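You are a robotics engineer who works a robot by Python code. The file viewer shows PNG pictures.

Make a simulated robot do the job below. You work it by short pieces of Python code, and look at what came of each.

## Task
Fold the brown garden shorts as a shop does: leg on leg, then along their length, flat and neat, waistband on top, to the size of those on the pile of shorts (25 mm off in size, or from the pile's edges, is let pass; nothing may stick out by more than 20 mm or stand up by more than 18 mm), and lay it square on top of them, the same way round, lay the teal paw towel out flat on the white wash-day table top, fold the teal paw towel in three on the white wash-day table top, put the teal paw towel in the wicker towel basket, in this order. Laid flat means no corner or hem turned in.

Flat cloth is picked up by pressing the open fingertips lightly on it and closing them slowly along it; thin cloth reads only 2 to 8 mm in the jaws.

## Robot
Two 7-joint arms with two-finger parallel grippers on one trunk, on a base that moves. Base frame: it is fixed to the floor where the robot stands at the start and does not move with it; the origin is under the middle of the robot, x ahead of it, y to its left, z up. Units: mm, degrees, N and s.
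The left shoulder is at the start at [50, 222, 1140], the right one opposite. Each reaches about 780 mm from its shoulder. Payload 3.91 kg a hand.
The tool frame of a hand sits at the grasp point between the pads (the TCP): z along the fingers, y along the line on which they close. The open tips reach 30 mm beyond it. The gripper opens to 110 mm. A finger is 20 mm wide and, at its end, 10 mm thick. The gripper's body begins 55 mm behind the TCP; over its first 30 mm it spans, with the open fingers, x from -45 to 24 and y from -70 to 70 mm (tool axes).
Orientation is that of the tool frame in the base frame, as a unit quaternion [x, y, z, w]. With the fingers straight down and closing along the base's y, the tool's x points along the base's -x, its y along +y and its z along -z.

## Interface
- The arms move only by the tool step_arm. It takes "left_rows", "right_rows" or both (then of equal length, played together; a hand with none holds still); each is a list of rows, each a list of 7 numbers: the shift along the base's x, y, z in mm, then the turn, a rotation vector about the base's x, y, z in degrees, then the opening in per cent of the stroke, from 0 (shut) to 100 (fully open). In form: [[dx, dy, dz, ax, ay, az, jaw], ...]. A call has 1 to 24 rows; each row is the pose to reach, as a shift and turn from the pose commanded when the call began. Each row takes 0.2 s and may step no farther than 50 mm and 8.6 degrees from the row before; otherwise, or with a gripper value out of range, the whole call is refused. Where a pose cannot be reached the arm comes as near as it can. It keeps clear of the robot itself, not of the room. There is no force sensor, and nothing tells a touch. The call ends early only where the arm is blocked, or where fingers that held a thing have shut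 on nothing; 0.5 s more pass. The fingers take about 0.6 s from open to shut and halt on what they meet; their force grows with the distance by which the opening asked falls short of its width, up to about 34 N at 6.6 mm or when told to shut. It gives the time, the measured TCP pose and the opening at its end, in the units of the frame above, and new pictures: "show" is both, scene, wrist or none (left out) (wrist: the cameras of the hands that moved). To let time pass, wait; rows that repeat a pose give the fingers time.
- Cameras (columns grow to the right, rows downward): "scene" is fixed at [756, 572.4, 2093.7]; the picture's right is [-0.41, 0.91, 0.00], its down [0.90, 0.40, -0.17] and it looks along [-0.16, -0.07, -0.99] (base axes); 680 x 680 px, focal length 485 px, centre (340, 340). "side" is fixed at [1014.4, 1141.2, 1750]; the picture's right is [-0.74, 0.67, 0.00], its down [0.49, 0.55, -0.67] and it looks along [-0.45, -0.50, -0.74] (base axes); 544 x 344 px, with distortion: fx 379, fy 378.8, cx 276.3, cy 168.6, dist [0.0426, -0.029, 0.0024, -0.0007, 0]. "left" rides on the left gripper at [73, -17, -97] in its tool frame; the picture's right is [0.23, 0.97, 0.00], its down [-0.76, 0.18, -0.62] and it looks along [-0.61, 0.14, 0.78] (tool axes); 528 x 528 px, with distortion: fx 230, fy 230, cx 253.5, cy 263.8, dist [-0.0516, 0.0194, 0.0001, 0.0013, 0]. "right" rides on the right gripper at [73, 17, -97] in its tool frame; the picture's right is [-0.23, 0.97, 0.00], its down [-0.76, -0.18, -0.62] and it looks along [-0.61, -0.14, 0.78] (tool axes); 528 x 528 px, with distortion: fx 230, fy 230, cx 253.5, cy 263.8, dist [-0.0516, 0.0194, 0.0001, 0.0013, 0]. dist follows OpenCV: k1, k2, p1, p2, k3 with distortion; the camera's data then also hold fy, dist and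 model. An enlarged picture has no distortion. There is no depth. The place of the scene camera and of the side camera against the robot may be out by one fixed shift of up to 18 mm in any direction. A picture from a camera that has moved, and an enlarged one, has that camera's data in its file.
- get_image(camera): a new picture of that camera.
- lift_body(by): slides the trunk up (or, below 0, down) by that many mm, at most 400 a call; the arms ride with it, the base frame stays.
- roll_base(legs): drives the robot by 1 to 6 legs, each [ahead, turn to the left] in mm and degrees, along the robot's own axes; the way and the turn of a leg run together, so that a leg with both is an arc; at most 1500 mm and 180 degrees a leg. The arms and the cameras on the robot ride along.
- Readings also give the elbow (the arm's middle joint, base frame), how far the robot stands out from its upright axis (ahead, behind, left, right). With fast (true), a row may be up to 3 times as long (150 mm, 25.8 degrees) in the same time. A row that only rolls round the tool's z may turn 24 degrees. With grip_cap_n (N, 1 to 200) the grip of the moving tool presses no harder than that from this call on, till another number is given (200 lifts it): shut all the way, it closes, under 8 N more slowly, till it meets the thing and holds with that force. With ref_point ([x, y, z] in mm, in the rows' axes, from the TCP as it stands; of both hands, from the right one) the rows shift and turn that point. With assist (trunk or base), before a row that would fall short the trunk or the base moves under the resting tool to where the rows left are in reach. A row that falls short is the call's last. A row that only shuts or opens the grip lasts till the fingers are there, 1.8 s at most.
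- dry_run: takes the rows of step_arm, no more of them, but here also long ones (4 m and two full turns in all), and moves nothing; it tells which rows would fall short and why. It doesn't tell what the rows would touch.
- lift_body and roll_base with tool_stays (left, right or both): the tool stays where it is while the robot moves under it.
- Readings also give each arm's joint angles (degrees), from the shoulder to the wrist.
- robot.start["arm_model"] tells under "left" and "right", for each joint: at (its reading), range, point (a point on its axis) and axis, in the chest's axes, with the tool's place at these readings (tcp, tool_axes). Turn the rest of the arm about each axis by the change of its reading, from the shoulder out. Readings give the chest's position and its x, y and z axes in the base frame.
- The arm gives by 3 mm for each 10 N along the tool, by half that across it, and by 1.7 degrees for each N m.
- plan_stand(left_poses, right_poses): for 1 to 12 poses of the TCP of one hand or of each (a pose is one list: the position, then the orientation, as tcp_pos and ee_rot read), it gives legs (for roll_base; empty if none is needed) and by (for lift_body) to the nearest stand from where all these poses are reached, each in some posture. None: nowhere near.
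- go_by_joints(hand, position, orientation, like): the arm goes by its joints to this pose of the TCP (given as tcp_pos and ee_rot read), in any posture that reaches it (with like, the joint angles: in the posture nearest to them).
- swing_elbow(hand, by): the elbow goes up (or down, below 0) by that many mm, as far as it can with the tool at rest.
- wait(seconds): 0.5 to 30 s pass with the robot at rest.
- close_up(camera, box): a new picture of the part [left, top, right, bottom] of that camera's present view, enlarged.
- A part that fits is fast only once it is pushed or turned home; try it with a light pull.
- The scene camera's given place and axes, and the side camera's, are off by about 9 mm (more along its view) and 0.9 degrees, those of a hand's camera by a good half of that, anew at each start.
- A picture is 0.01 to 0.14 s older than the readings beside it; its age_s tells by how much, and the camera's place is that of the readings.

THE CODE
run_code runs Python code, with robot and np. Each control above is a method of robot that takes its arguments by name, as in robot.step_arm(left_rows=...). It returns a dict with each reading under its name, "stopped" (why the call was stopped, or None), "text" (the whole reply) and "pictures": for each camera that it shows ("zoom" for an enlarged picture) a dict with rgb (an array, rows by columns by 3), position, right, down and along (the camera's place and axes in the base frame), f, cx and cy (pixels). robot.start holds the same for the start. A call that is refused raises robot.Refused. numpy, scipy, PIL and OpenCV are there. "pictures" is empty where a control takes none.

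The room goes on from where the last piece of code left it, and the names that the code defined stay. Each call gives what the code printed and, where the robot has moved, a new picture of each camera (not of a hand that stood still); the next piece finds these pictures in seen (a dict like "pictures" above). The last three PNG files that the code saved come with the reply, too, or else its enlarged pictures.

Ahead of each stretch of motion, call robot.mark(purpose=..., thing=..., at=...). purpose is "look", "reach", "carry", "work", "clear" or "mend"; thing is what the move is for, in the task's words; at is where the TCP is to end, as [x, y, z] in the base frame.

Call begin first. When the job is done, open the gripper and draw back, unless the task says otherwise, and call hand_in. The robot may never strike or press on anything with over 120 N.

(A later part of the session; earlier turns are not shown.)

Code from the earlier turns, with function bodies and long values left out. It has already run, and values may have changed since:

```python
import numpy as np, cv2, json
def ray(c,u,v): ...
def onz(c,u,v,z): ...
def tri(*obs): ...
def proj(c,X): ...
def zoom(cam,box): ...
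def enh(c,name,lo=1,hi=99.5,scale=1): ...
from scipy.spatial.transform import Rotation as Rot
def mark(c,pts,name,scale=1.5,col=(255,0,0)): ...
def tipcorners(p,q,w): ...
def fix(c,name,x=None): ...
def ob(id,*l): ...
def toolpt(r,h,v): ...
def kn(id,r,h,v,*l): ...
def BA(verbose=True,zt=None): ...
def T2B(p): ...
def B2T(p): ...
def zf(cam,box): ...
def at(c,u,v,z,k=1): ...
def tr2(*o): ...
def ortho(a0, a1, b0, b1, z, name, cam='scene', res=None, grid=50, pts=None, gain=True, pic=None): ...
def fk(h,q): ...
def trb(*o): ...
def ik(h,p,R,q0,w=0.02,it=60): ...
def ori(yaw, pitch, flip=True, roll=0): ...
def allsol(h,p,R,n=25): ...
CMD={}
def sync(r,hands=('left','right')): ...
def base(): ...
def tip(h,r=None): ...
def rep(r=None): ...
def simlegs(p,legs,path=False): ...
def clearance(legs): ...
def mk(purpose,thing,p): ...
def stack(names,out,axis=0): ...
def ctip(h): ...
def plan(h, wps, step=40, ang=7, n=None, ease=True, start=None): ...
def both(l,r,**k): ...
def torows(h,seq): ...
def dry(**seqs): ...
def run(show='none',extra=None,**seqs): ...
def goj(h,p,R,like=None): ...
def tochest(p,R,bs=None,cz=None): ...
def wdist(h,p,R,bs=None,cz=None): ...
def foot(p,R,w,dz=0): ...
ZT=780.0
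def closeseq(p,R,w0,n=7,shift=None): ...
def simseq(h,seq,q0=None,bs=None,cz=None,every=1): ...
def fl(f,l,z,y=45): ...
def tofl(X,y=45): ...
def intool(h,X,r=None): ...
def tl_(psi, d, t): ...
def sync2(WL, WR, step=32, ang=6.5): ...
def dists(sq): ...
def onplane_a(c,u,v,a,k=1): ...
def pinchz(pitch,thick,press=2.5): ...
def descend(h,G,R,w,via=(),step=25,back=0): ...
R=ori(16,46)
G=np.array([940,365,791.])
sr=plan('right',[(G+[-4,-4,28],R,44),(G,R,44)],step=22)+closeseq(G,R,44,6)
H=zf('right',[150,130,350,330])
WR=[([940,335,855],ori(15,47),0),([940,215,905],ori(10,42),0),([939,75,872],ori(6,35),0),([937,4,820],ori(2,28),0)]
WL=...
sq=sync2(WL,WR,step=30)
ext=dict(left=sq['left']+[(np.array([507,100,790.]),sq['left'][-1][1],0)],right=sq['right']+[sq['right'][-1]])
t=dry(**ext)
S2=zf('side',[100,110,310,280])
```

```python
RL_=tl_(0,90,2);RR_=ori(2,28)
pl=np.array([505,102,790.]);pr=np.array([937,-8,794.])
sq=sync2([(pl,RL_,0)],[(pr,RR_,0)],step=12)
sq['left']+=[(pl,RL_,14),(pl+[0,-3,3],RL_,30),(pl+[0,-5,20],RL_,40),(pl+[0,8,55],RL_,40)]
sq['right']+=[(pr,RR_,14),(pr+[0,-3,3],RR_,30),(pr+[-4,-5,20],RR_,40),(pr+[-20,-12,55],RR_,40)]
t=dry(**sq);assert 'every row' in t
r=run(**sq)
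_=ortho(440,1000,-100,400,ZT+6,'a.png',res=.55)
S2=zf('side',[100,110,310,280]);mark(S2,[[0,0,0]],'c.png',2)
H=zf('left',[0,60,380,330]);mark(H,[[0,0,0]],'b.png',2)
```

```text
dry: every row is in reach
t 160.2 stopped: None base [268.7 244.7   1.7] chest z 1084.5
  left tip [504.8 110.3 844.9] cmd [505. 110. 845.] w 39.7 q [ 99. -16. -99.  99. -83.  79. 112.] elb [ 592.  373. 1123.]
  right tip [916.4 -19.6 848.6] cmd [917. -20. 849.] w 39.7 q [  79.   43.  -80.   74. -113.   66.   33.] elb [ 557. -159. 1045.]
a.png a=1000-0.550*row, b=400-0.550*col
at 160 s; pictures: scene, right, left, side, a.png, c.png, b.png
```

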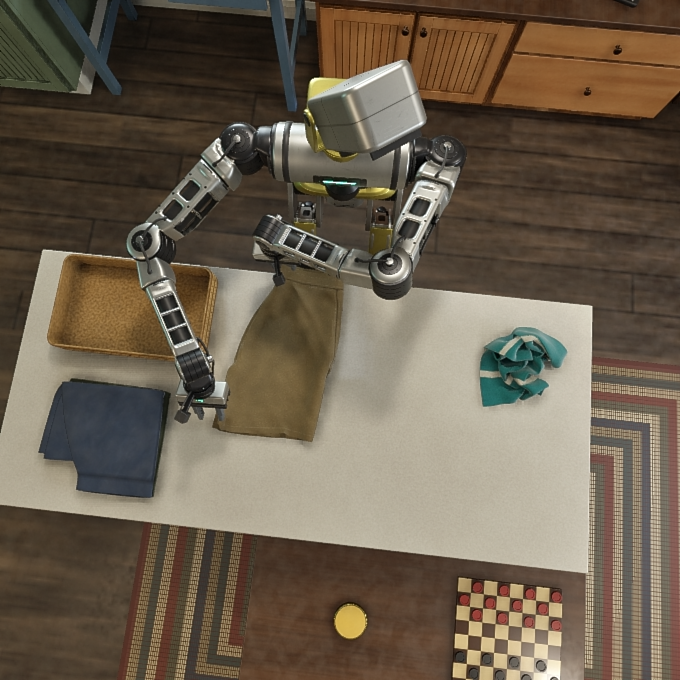

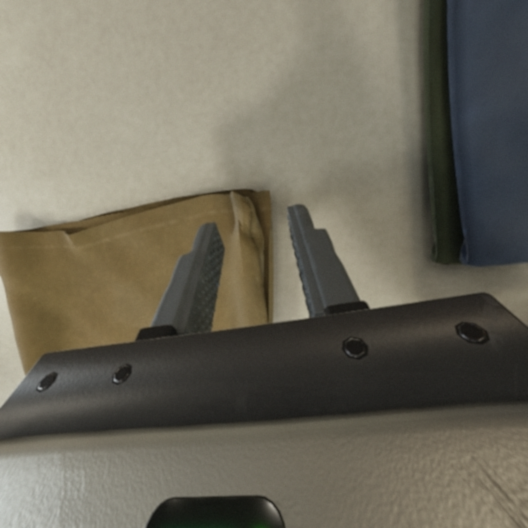

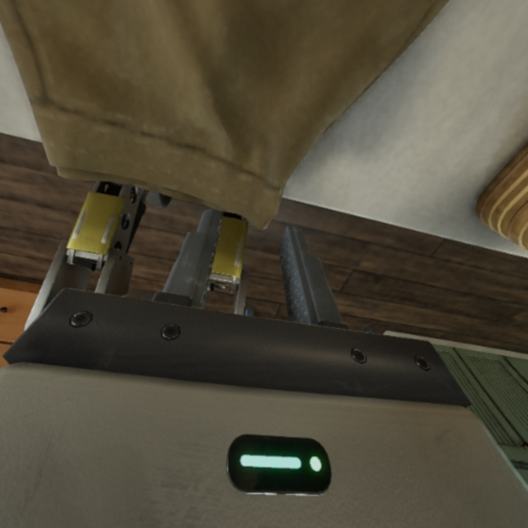

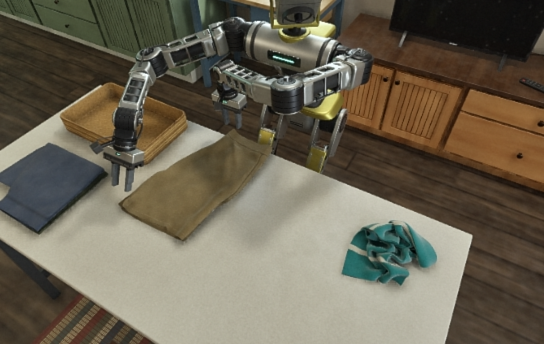

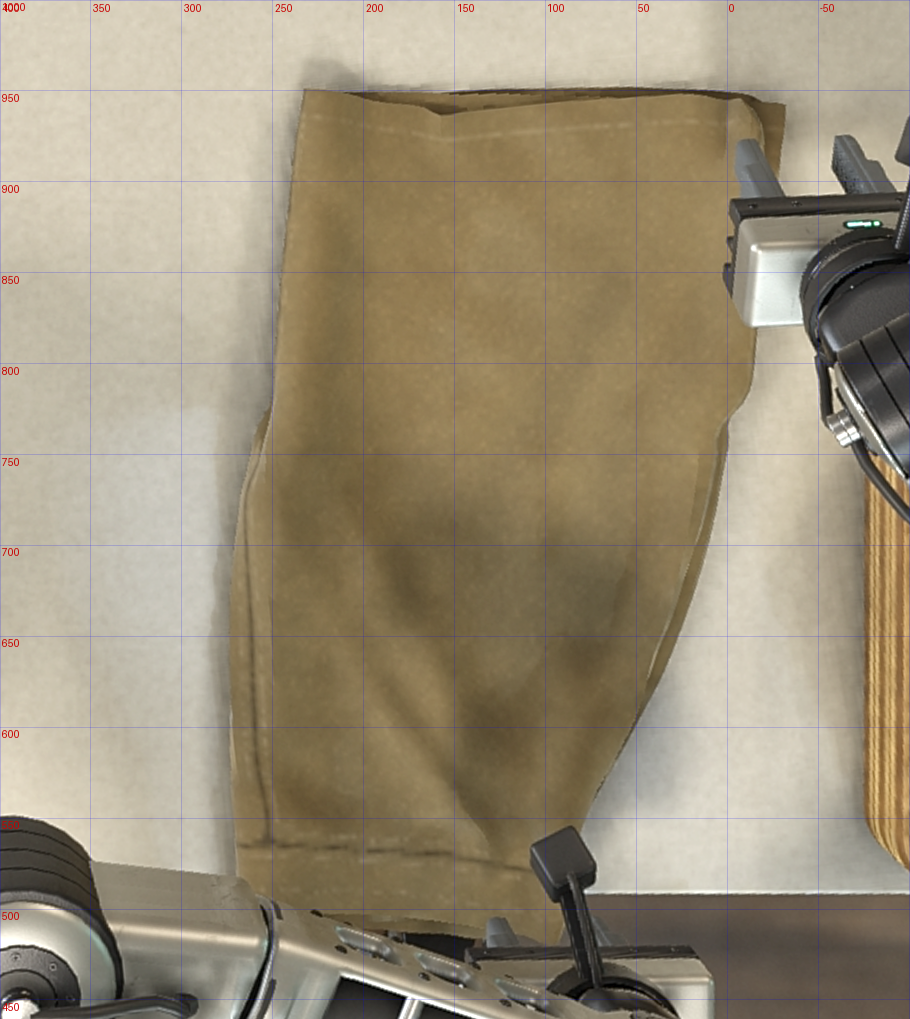

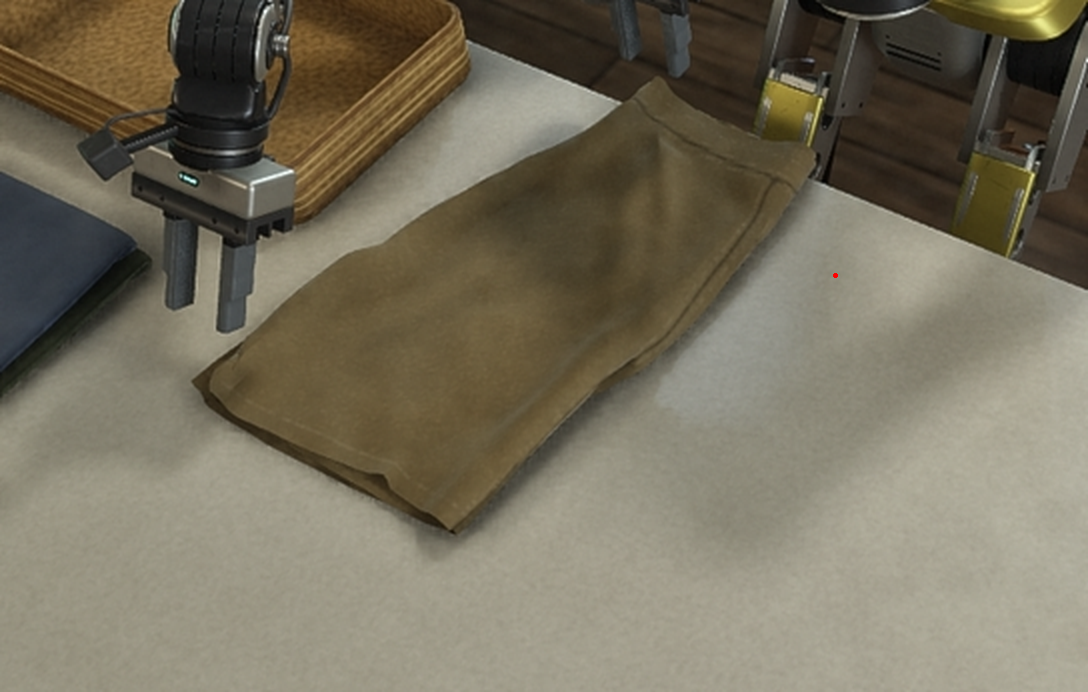

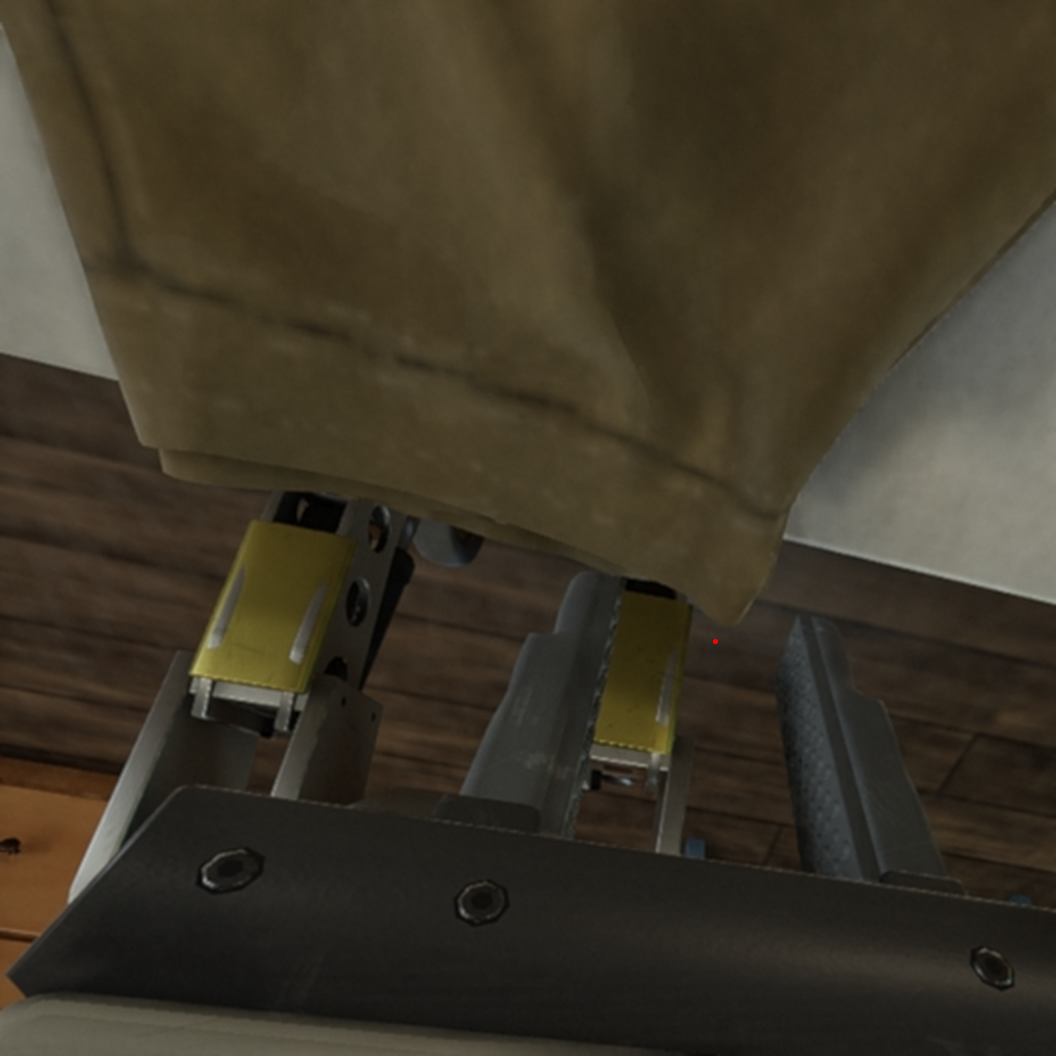

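```python
def wr(side,fwd,inw):
    # closing along a, camera inward; fingers lean forward by fwd and inward by inw
    sg=1 if side=='right' else -1
    return Rot.from_euler('y',-fwd,degrees=True)*Rot.from_euler('x',sg*inw,degrees=True)*ori(90*sg,0)
print(wr('right',22,15).as_matrix().round(2))
back=85
WL=[([540,200,865],tl_(-35,-40,12),44),([500+back,258,850],wr('left',22,14),48)]
WR=[([790,10,885],tl_(40,15,28),44),([500+back,104,850],wr('right',22,14),48)]
sq=sync2(WL,WR,step=40,ang=7.5)
for h in sq: print(simseq(h,sq[h],every=4))
ext={h:v+[(v[-1][0]-[0,0,65],v[-1][1],48)] for h,v in sq.items()}
t=dry(**ext)
```

```text
[[-0.1   0.93  0.36]
 [ 0.97 -0.    0.26]
 [ 0.24  0.37 -0.9 ]]
[[  99.  -15.  -99.  101.  -84.   79.  110.    0.  330.  127.   43.]
 [ 103.    3.  -99.  122.  -93.   74.   89.    0.  341.  218.   64.]
 [ 107.   12. -104.  131. -102.   70.   64.    0.  334.  267.   79.]
 [ 110.   18. -112.  136. -114.   64.   40.    0.  324.  299.   91.]
 [ 110.   20. -116.  137. -119.   61.   33.    0.  322.  305.   91.]]
[[  80.   45.  -80.   78. -113.   67.   31.    0.  271. -420.  -37.]
 [  82.   59.  -81.  105. -110.   70.   16.    0.  218. -468.  -21.]
 [  82.   68.  -82.  127. -110.   70.    4.    0.  177. -492.  -16.]
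 [  80.   67.  -85.  141. -112.   72.   -7.   18.  181. -489.  -21.]
 [  79.   62.  -87.  141. -111.   74.  -11.   37.  203. -476.  -29.]]
dry: right hand would fall short: row 13, 14, 15, 16 (row 13: joint 4 at its end (1 is at the shoulder); short by 10.0 mm and 2.0 degrees; the last pose is in reach with the trunk moved by -300.0 mm; with assist the robot looks for a place from which the rows are in reach)
at 160 s; pictures: scene, side
```

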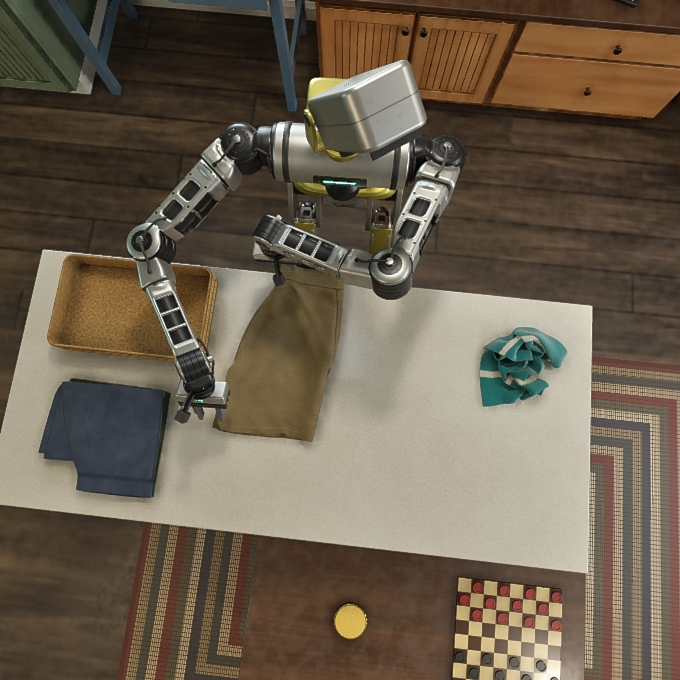

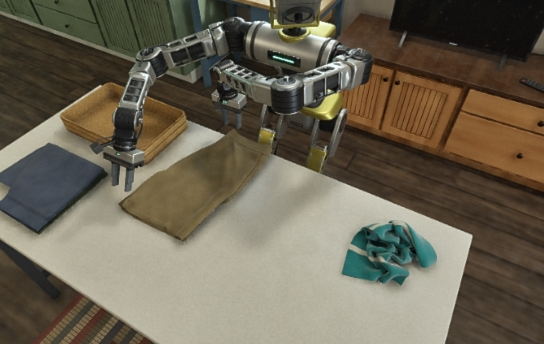

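```python
back=145
WL=[([570,200,865],tl_(-35,-40,12),44),([500+back,262,850],wr('left',22,14),48)]
WR=[([810,10,880],tl_(40,15,28),44),([500+back,108,850],wr('right',22,14),48)]
sq=sync2(WL,WR,step=40,ang=7.5)
ext={h:v+[(v[-1][0]-[0,0,65],v[-1][1],48)] for h,v in sq.items()}
t=dry(**ext);assert 'every row' in t
mk('reach','brown garden shorts',[503,180,812])
r=run(**sq)
r=robot.roll_base(legs=[[-back,0]]);sync(r);rep()
_=ortho(440,1000,-100,400,ZT+6,'a.png',res=.55)
HL=zf('left',[60,40,400,380]);HR=zf('right',[100,40,440,380]);mark(HL,[[0,0,0]],'b1.png',1.5);mark(HR,[[0,0,0]],'b2.png',1.5);stack(['b1.png','b2.png'],'b.png',1)
S2=zf('side',[205,115,285,175]);mark(S2,[[0,0,0]],'c.png',2)
```

```text
dry: every row is in reach
t 163.7 stopped: None base [268.7 244.7   1.6] chest z 1084.5
  left tip [645.3 262.3 849.4] cmd [645. 262. 850.] w 48.6 q [ 105.   25. -113.  127. -115.   60.   15.] elb [ 577.  584. 1151.]
  right tip [643.9 108.2 849.4] cmd [645. 108. 850.] w 48.9 q [  79.   61.  -88.  138. -118.   71.  -11.] elb [ 488. -225. 1054.]
t 165.2 stopped: None base [126.7 235.3   1.5] chest z 1084.5
  left tip [499.3 258.  849.9] cmd [499.3 258.  849.9] w 48.6 q [ 105.   25. -113.  127. -115.   60.   16.] elb [ 432.  580. 1151.]
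  right tip [499.  104.1 849.8] cmd [499.  104.1 849.8] w 48.9 q [  79.   61.  -87.  138. -117.   71.  -11.] elb [ 343. -228. 1055.]
a.png a=1000-0.550*row, b=400-0.550*col
at 165 s; pictures: scene, right, left, side, a.png, b.png, c.png
```

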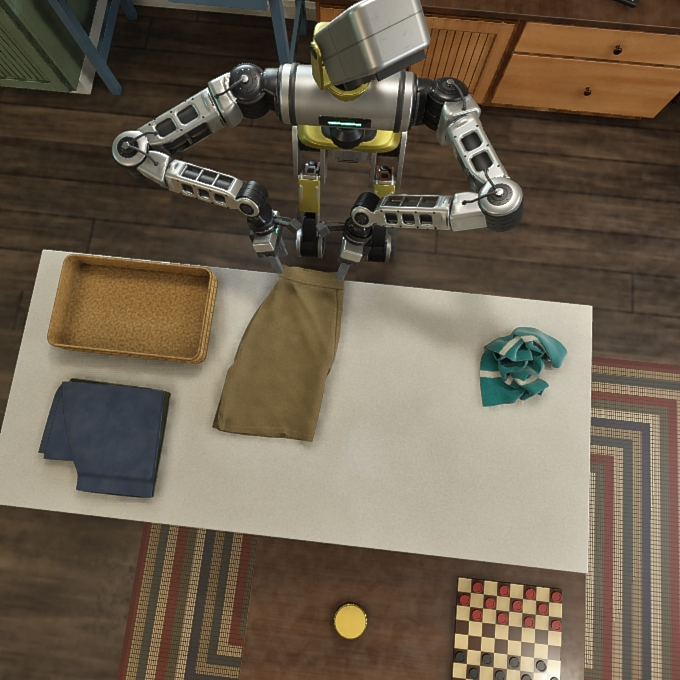

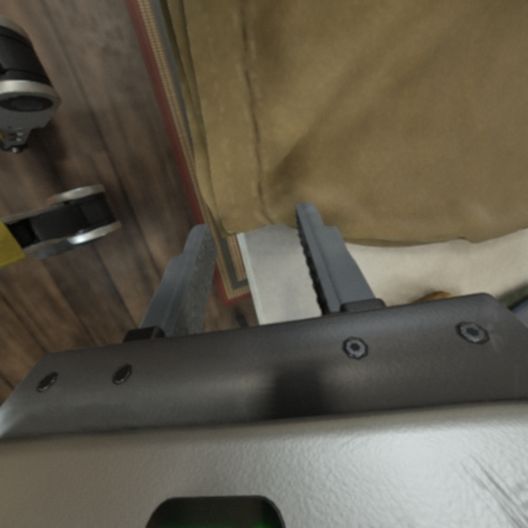

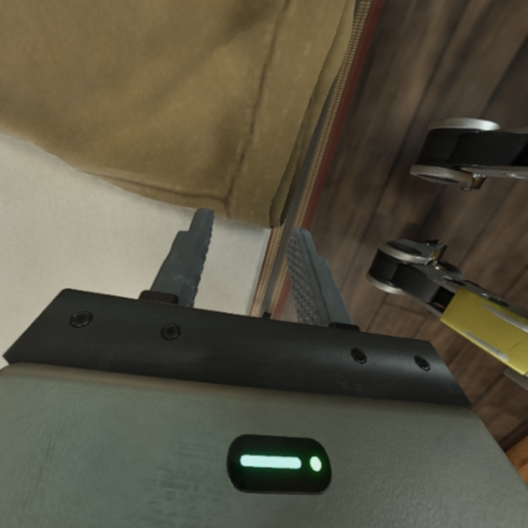

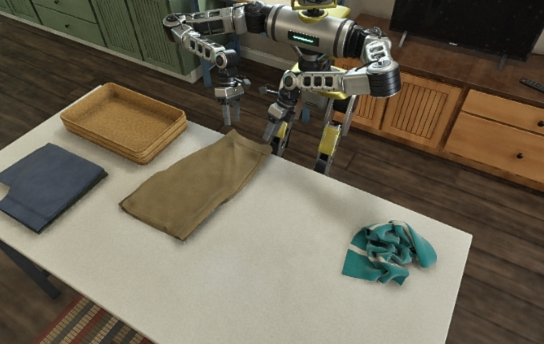

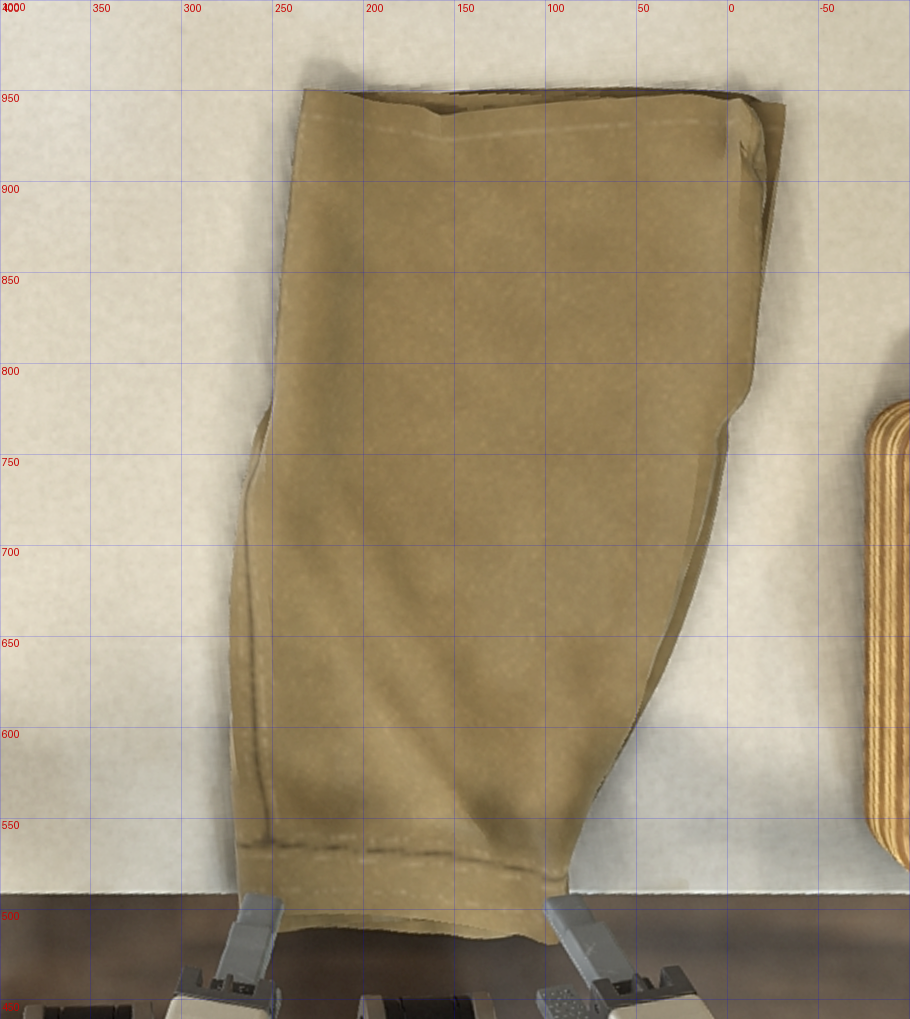

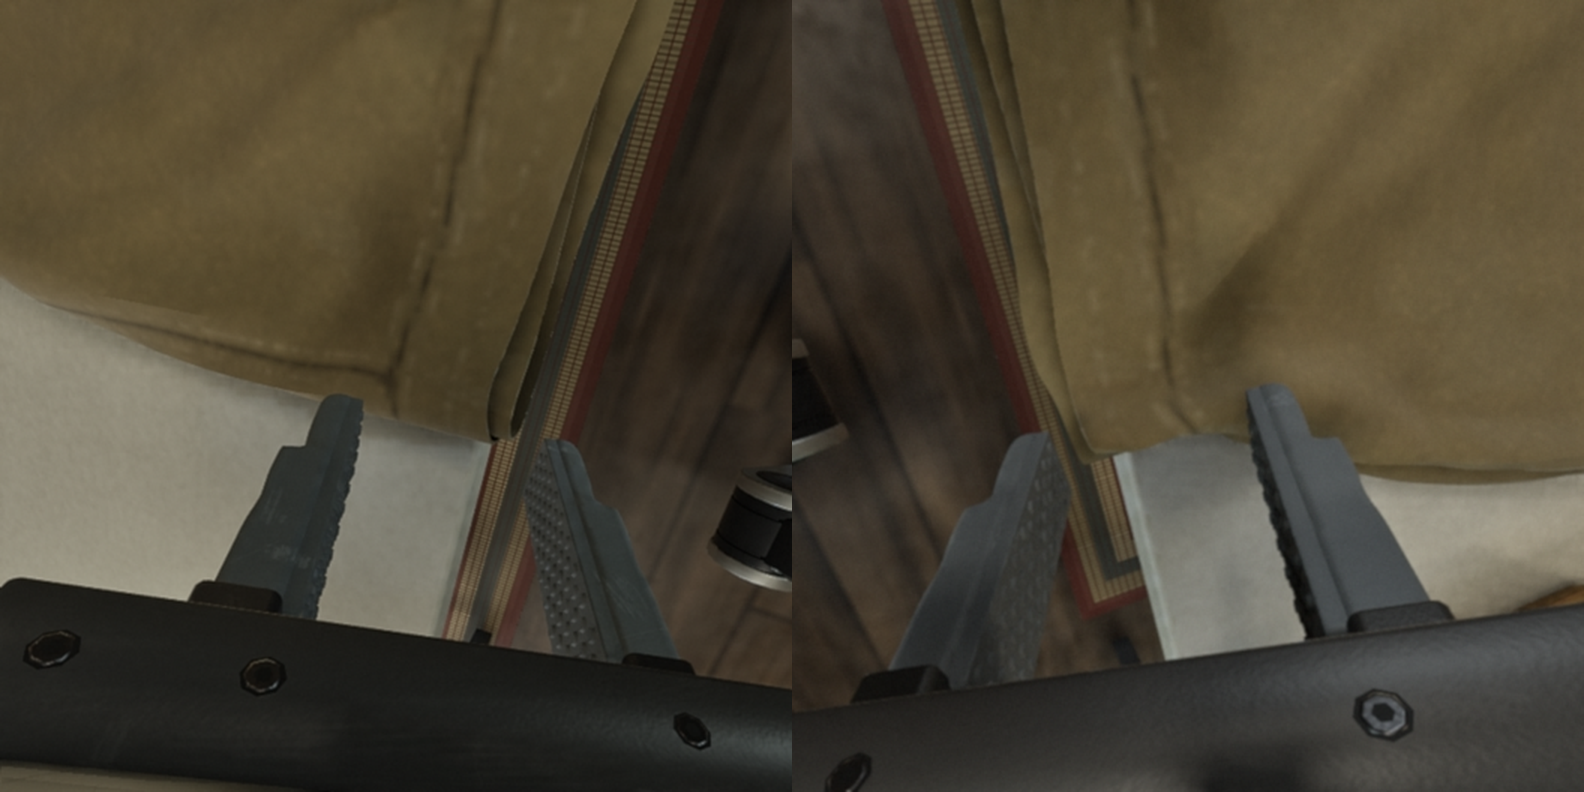

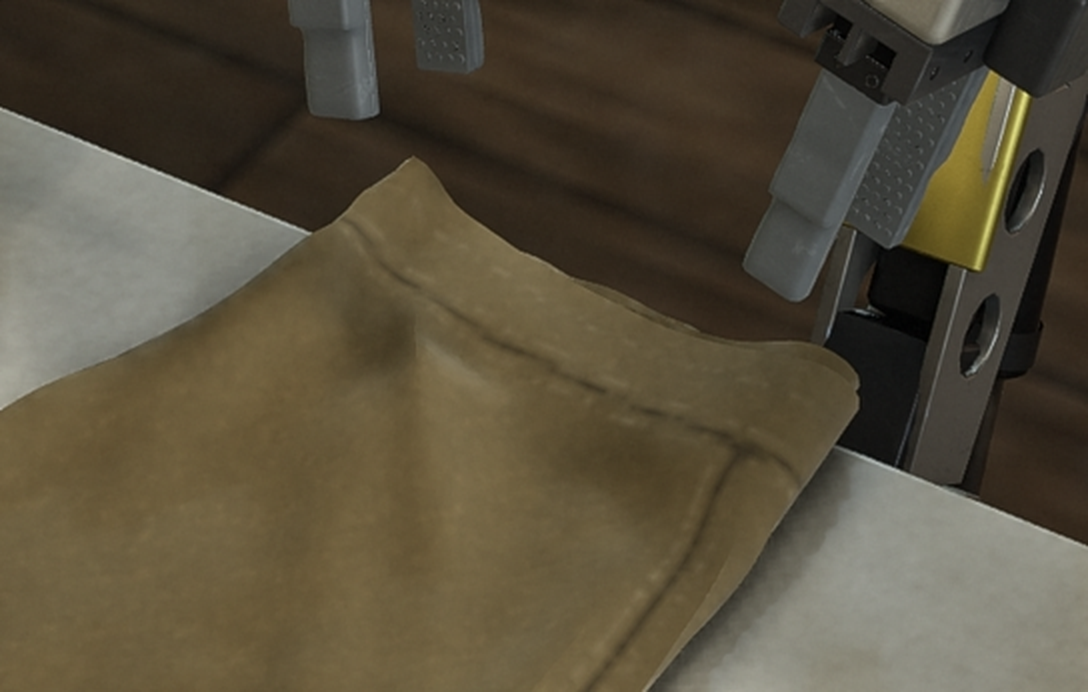

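```python
print('R top corner',tr2((HR,1092-792,458,1.5),(S2,413,157,2)),'L top',tr2((HL,492,438,1.5),(S2,858,398,2)),'L band',tr2((HL,392,378,1.5),(S2,742,445,2)))
for q in((1030,350),(975,120),(1010,100)): print('R edge',at(HR,q[0]-792,q[1],783,1.5),at(HR,q[0]-792,q[1],790,1.5))
for q in((555,350),(590,240),(515,432)): print('L edge',at(HL,*q,783,1.5),at(HL,*q,792,1.5))
print('table edge',at(HL,482,445,779,1.5),at(HR,1125-792,455,779,1.5))
def lowtip(p,R,w):
    y=R.apply([0,1,0]);y=y if y[2]>0 else -y
    return np.array(p,float)+y*w/2
def scoop(b,R,w=56,da=0):
    return [(lowtip([a+da*(a>505),b,z],R,w),R,w) for a,z in((466,812),(472,772),(499,770),(503,790),(518,792))]
RL_=wr('left',48,12);RR_=wr('right',48,12)
sq=sync2(scoop(252,RL_,da=3),scoop(106,RR_,da=-3),step=14)
for h in sq: print(simseq(h,sq[h],every=4))
t=dry(**sq)
```

```text
R top corner (array([487.8,  96.5, 810.9]), [0.9, 0.9]) L top (array([497.8, 268.2, 793.6]), [0.0, 0.0]) L band (array([539.6, 253.7, 802.4]), [1.5, 1.5])
R edge [480.9 132.1 783. ] [480.3 132.4 790. ]
R edge [484.6 199.5 783. ] [483.9 197.4 790. ]
R edge [496.6 203.1 783. ] [495.5 200.9 790. ]
L edge [485.2 232.5 783. ] [484.1 231.9 792. ]
L edge [484.1 195.6 783. ] [483.1 196.7 792. ]
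L edge [491.4 265.9 783. ] [490.1 263.8 792. ]
table edge [504. 276. 779.] [506.2  84.3 779. ]
[[ 105.   25. -113.  130. -120.   62.   20.    0.  319.  333.   65.]
 [  95.   14. -122.  138. -155.   88.   41.    0.  343.  277.   17.]
 [  95.   10. -131.  132. -161.   83.   47.    0.  346.  257.   12.]
 [ 100.   13. -129.  129. -157.   76.   43.    0.  342.  273.   38.]
 [ 100.   13. -129.  128. -157.   74.   43.    0.  341.  275.   39.]]
[[  78.   61.  -88.  141. -122.   72.   -8.    1.  209. -472.  -33.]
 [  87.   49. -118.  141. -161.   73.   17.   49.  258. -435.  -19.]
 [ 107.   27. -144.  141. -161.   73.   46.   34.  313. -348.   63.]
 [  71.   58. -100.  141. -161.   71.    3.   19.  216. -463.  -60.]
 [  61.   58.  -89.  140. -161.   71.   -3.   18.  202. -465.  -83.]]
dry: right hand would fall short: row 3, 4, 5, 6, 7, 8, 9, 10, 11, 12, 13, 14 (row 3: joint 4 at its end (1 is at the shoulder); short by 10.0 mm and 6.0 degrees; another posture of the arm reaches the last pose; with assist the robot looks for a place from which the rows are in reach)
at 165 s; pictures: scene, side
```

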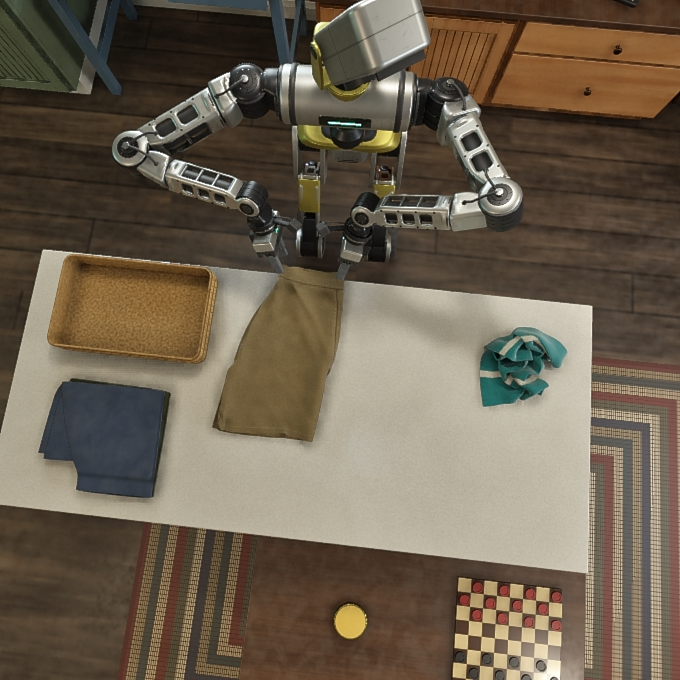

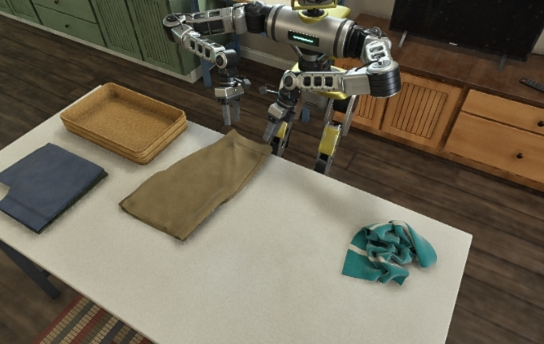

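```python
b0_=base()
for db,cz,fw,inw in((0,1000,45,14),(60,1085,45,14),(60,1000,45,14),(100,1085,45,14),(100,1020,45,14),(60,1040,42,18)):
    out=[]
    for h,b,da in(('left',252,3),('right',106,-3)):
        R=wr(h,fw,inw);seq=[(ctip(h),CMD[h][1],48)]+scoop(b,R,da=da)
        Q=simseq(h,seq,bs=b0_-[db,0,0],cz=cz);out.append((h,Q[:,3].max(),Q[:,4].min(),Q[:,7].max()))
    print(db,cz,fw,inw,[(a,float(b),float(c),float(d)) for a,b,c,d in out])
```

```text
0 1000 45 14 [('left', 141.0, -145.0, 7.0), ('right', 141.0, -144.0, 62.0)]
60 1085 45 14 [('left', 129.0, -160.0, 0.0), ('right', 140.0, -161.0, 9.0)]
60 1000 45 14 [('left', 133.0, -144.0, 0.0), ('right', 141.0, -148.0, 14.0)]
100 1085 45 14 [('left', 121.0, -158.0, 0.0), ('right', 132.0, -161.0, 1.0)]
100 1020 45 14 [('left', 125.0, -146.0, 0.0), ('right', 136.0, -149.0, 0.0)]
60 1040 42 18 [('left', 131.0, -151.0, 0.0), ('right', 141.0, -151.0, 1.0)]
at 165 s; pictures: none, as the robot has not moved
```

```python
mk('reach','brown garden shorts',[500,180,815])
r=robot.roll_base(legs=[[-85,0]]);sync(r)
r=robot.lift_body(by=-55);sync(r);rep()
RL_=wr('left',44,14);RR_=wr('right',44,14)
def scoop(b,R,w=56,da=0):
    return [(lowtip([a+da*(a>505),b,z],R,w),R,w) for a,z in((462,772),(498,769),(502,791),(518,793))]
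sq=sync2(scoop(251,RL_,da=3),scoop(107,RR_,da=-3),step=13)
t=dry(**sq);assert 'every row' in t
r=run(**sq)
HL=zf('left',[100,100,400,360]);HR=zf('right',[110,100,410,360]);mark(HL,[[0,0,0]],'b1.png',1.5);mark(HR,[[0,0,0]],'b2.png',1.5);stack(['b1.png','b2.png'],'b.png',1)
S2=zf('side',[205,115,285,175]);mark(S2,[[0,0,0]],'c.png',2)
```

```text
t 167.8 stopped: None base [ 35.3 236.1   1.6] chest z 1029.9
  left tip [413.3 255.7 795.3] cmd [413.3 255.7 795.3] w 48.6 q [ 106.   25. -113.  127. -115.   60.   16.] elb [ 346.  578. 1096.]
  right tip [412.9 101.7 795.1] cmd [412.9 101.7 795.1] w 48.9 q [  79.   61.  -88.  138. -117.   71.  -11.] elb [ 257. -231. 1000.]
dry: every row is in reach
t 170.8 stopped: None base [ 35.3 236.1   1.6] chest z 1029.5
  left tip [540.6 250.9 812.3] cmd [541.1 251.  812.5] w 54.8 q [ 104.   22. -118.  113. -138.   56.   17.] elb [ 353.  563. 1088.]
  right tip [534.9 107.3 812.2] cmd [535.1 107.  812.5] w 55.9 q [  77.   55.  -89.  125. -142.   62.  -12.] elb [ 280. -212.  988.]
at 171 s; pictures: scene, right, left, side, b.png, c.png
```

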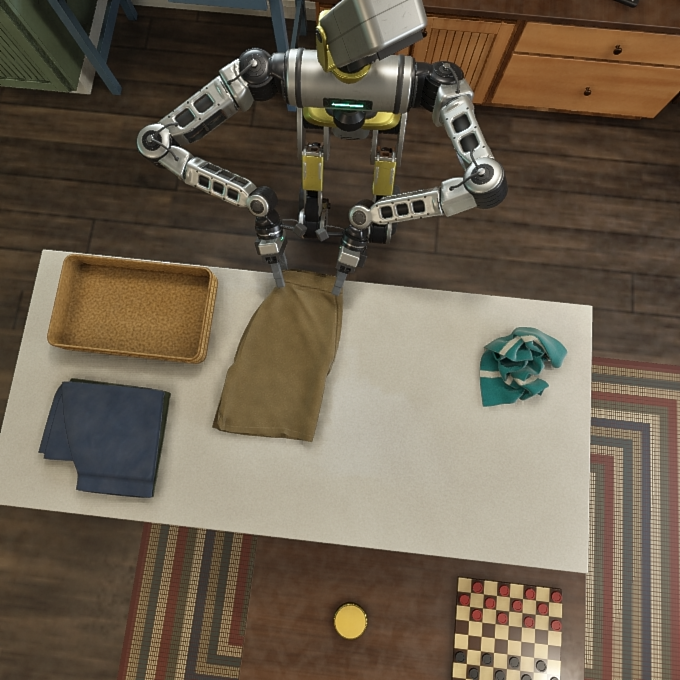

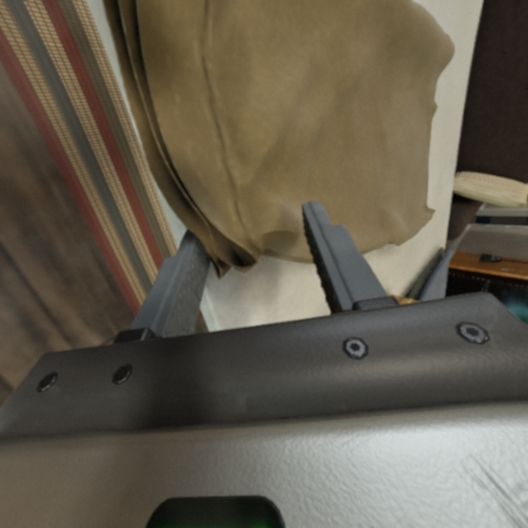

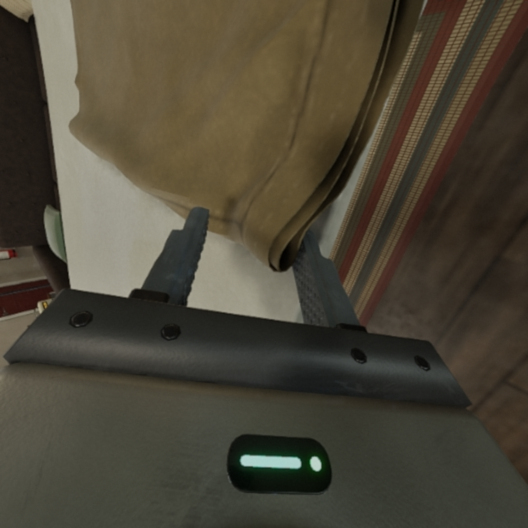

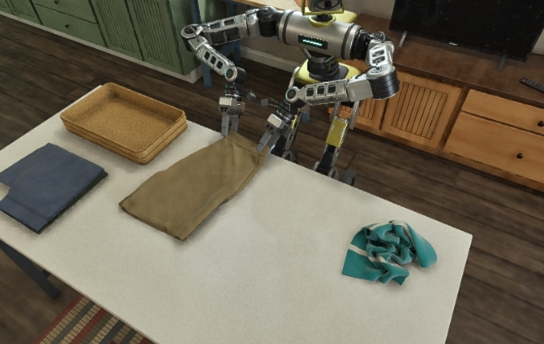

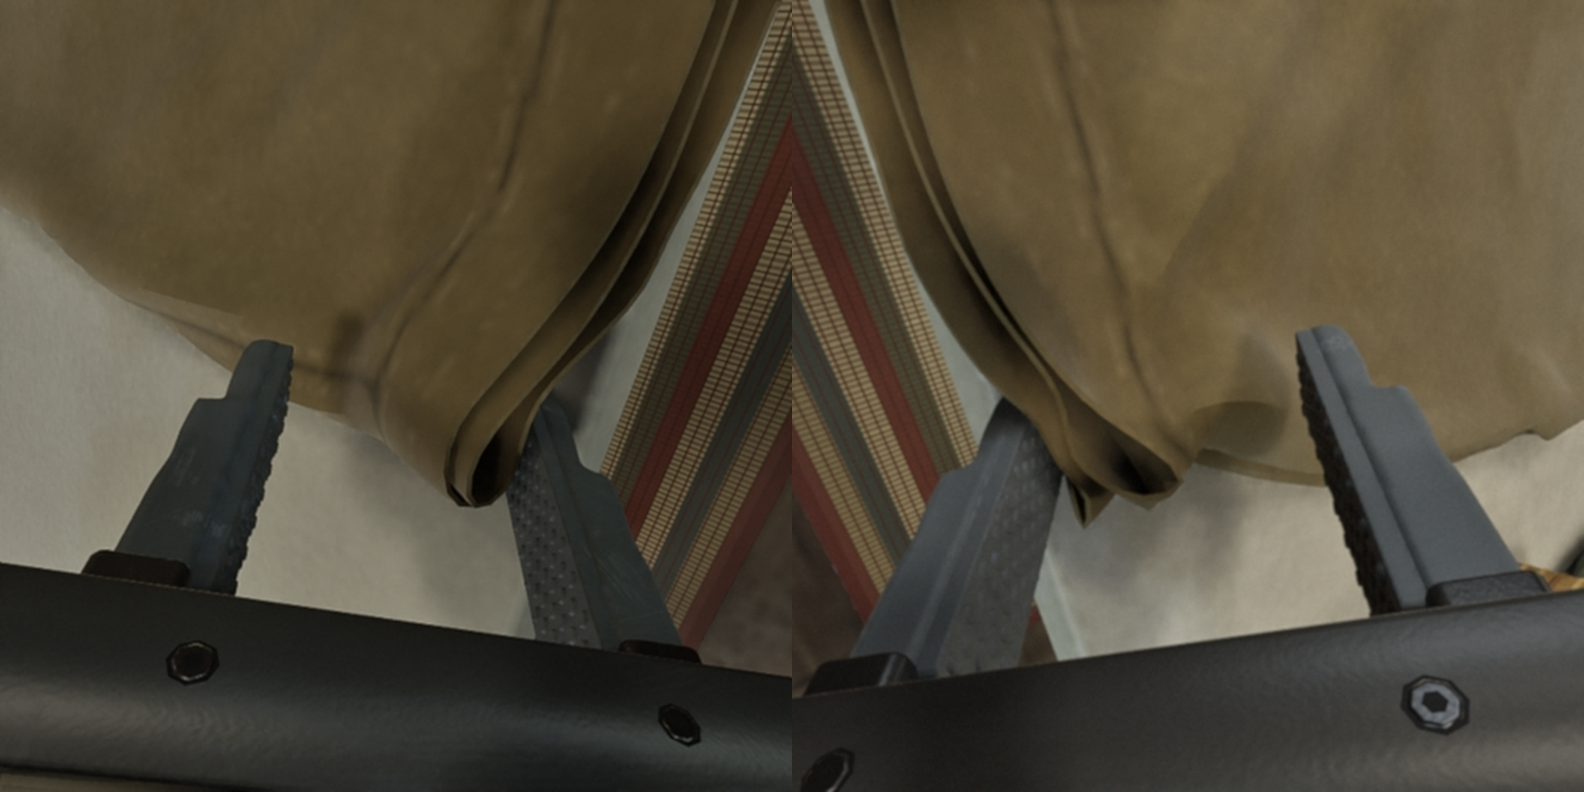

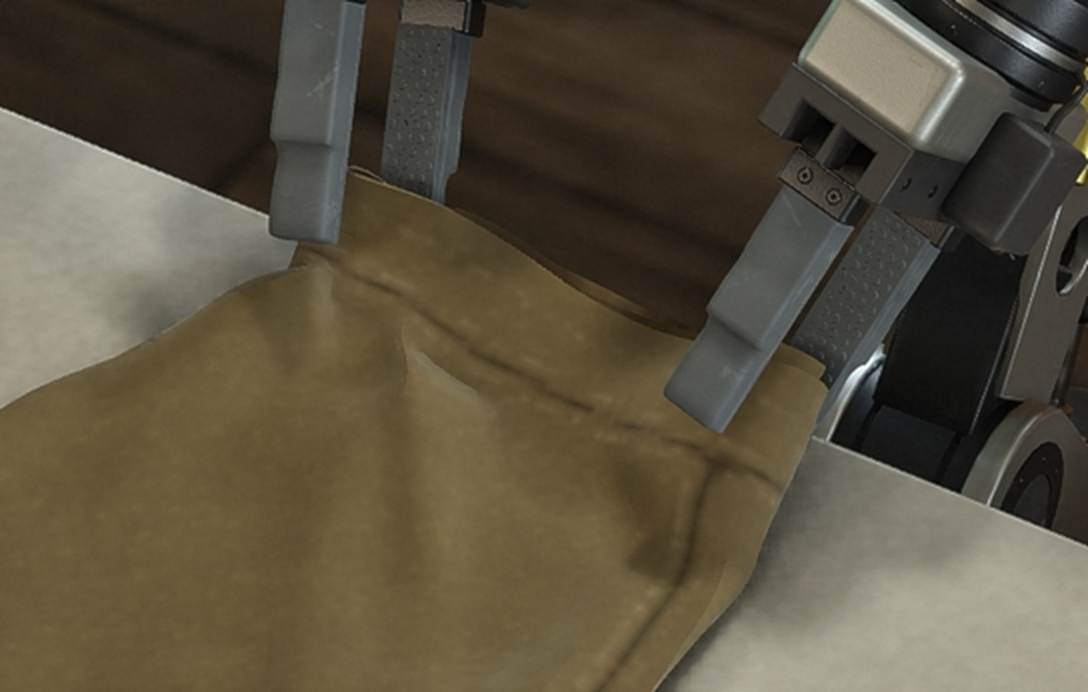

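```python
for h,Hh,p,q in(('left',HL,(447,487),(822,380)),('left',HL,(490,502),(826,362)),('right',HR,(1150-792,505),(352,168)),('left',HL,(385,380),(717,457)),('right',HR,(1192-792,450),(305,248))):
    X,e=tri((Hh,p[0]/1.5,p[1]/1.5),(S2,q[0]/2,q[1]/2));print(h,B2T(X).round(),intool(h,X),e)
```

```text
left [518. 266. 817.] [-10.  13.   8.] [1.1, 1.1]
left [508. 264. 815.] [-6. 22.  3.] [0.6, 0.6]
right [513.  93. 824.] [-8. -7.  4.] [0.2, 0.2]
left [552. 251. 806.] [-3. -4. 41.] [0.3, 0.3]
right [539.  92. 810.] [-16.   1.  31.] [0.6, 0.6]
at 171 s; pictures: none, as the robot has not moved
```

```python
sq={}
for h in('left','right'):
    p=ctip(h);R=CMD[h][1];sh=p-lowtip(p,R,40)
    sq[h]=closeseq(p,R,56,5,shift=sh)
r=run(**sq)
HL=zf('left',[100,100,400,360]);HR=zf('right',[110,100,410,360]);mark(HL,[[0,0,0]],'b1.png',1.5);mark(HR,[[0,0,0]],'b2.png',1.5);stack(['b1.png','b2.png'],'b.png',1)
S2=zf('side',[205,115,285,175]);mark(S2,[[0,0,0]],'c.png',2)
```

```text
t 172.1 stopped: None base [ 35.4 236.1   1.6] chest z 1029.5
  left tip [526.5 251.5 798.4] cmd [526.8 251.  798.6] w 6.5 q [ 102.   22. -118.  116. -142.   58.   20.] elb [ 355.  564. 1078.]
  right tip [520.7 106.8 798. ] cmd [520.8 107.  798.6] w 6.5 q [  74.   56.  -90.  128. -146.   62.   -9.] elb [ 274. -215.  981.]
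at 172 s; pictures: scene, right, left, side, b.png, c.png
```

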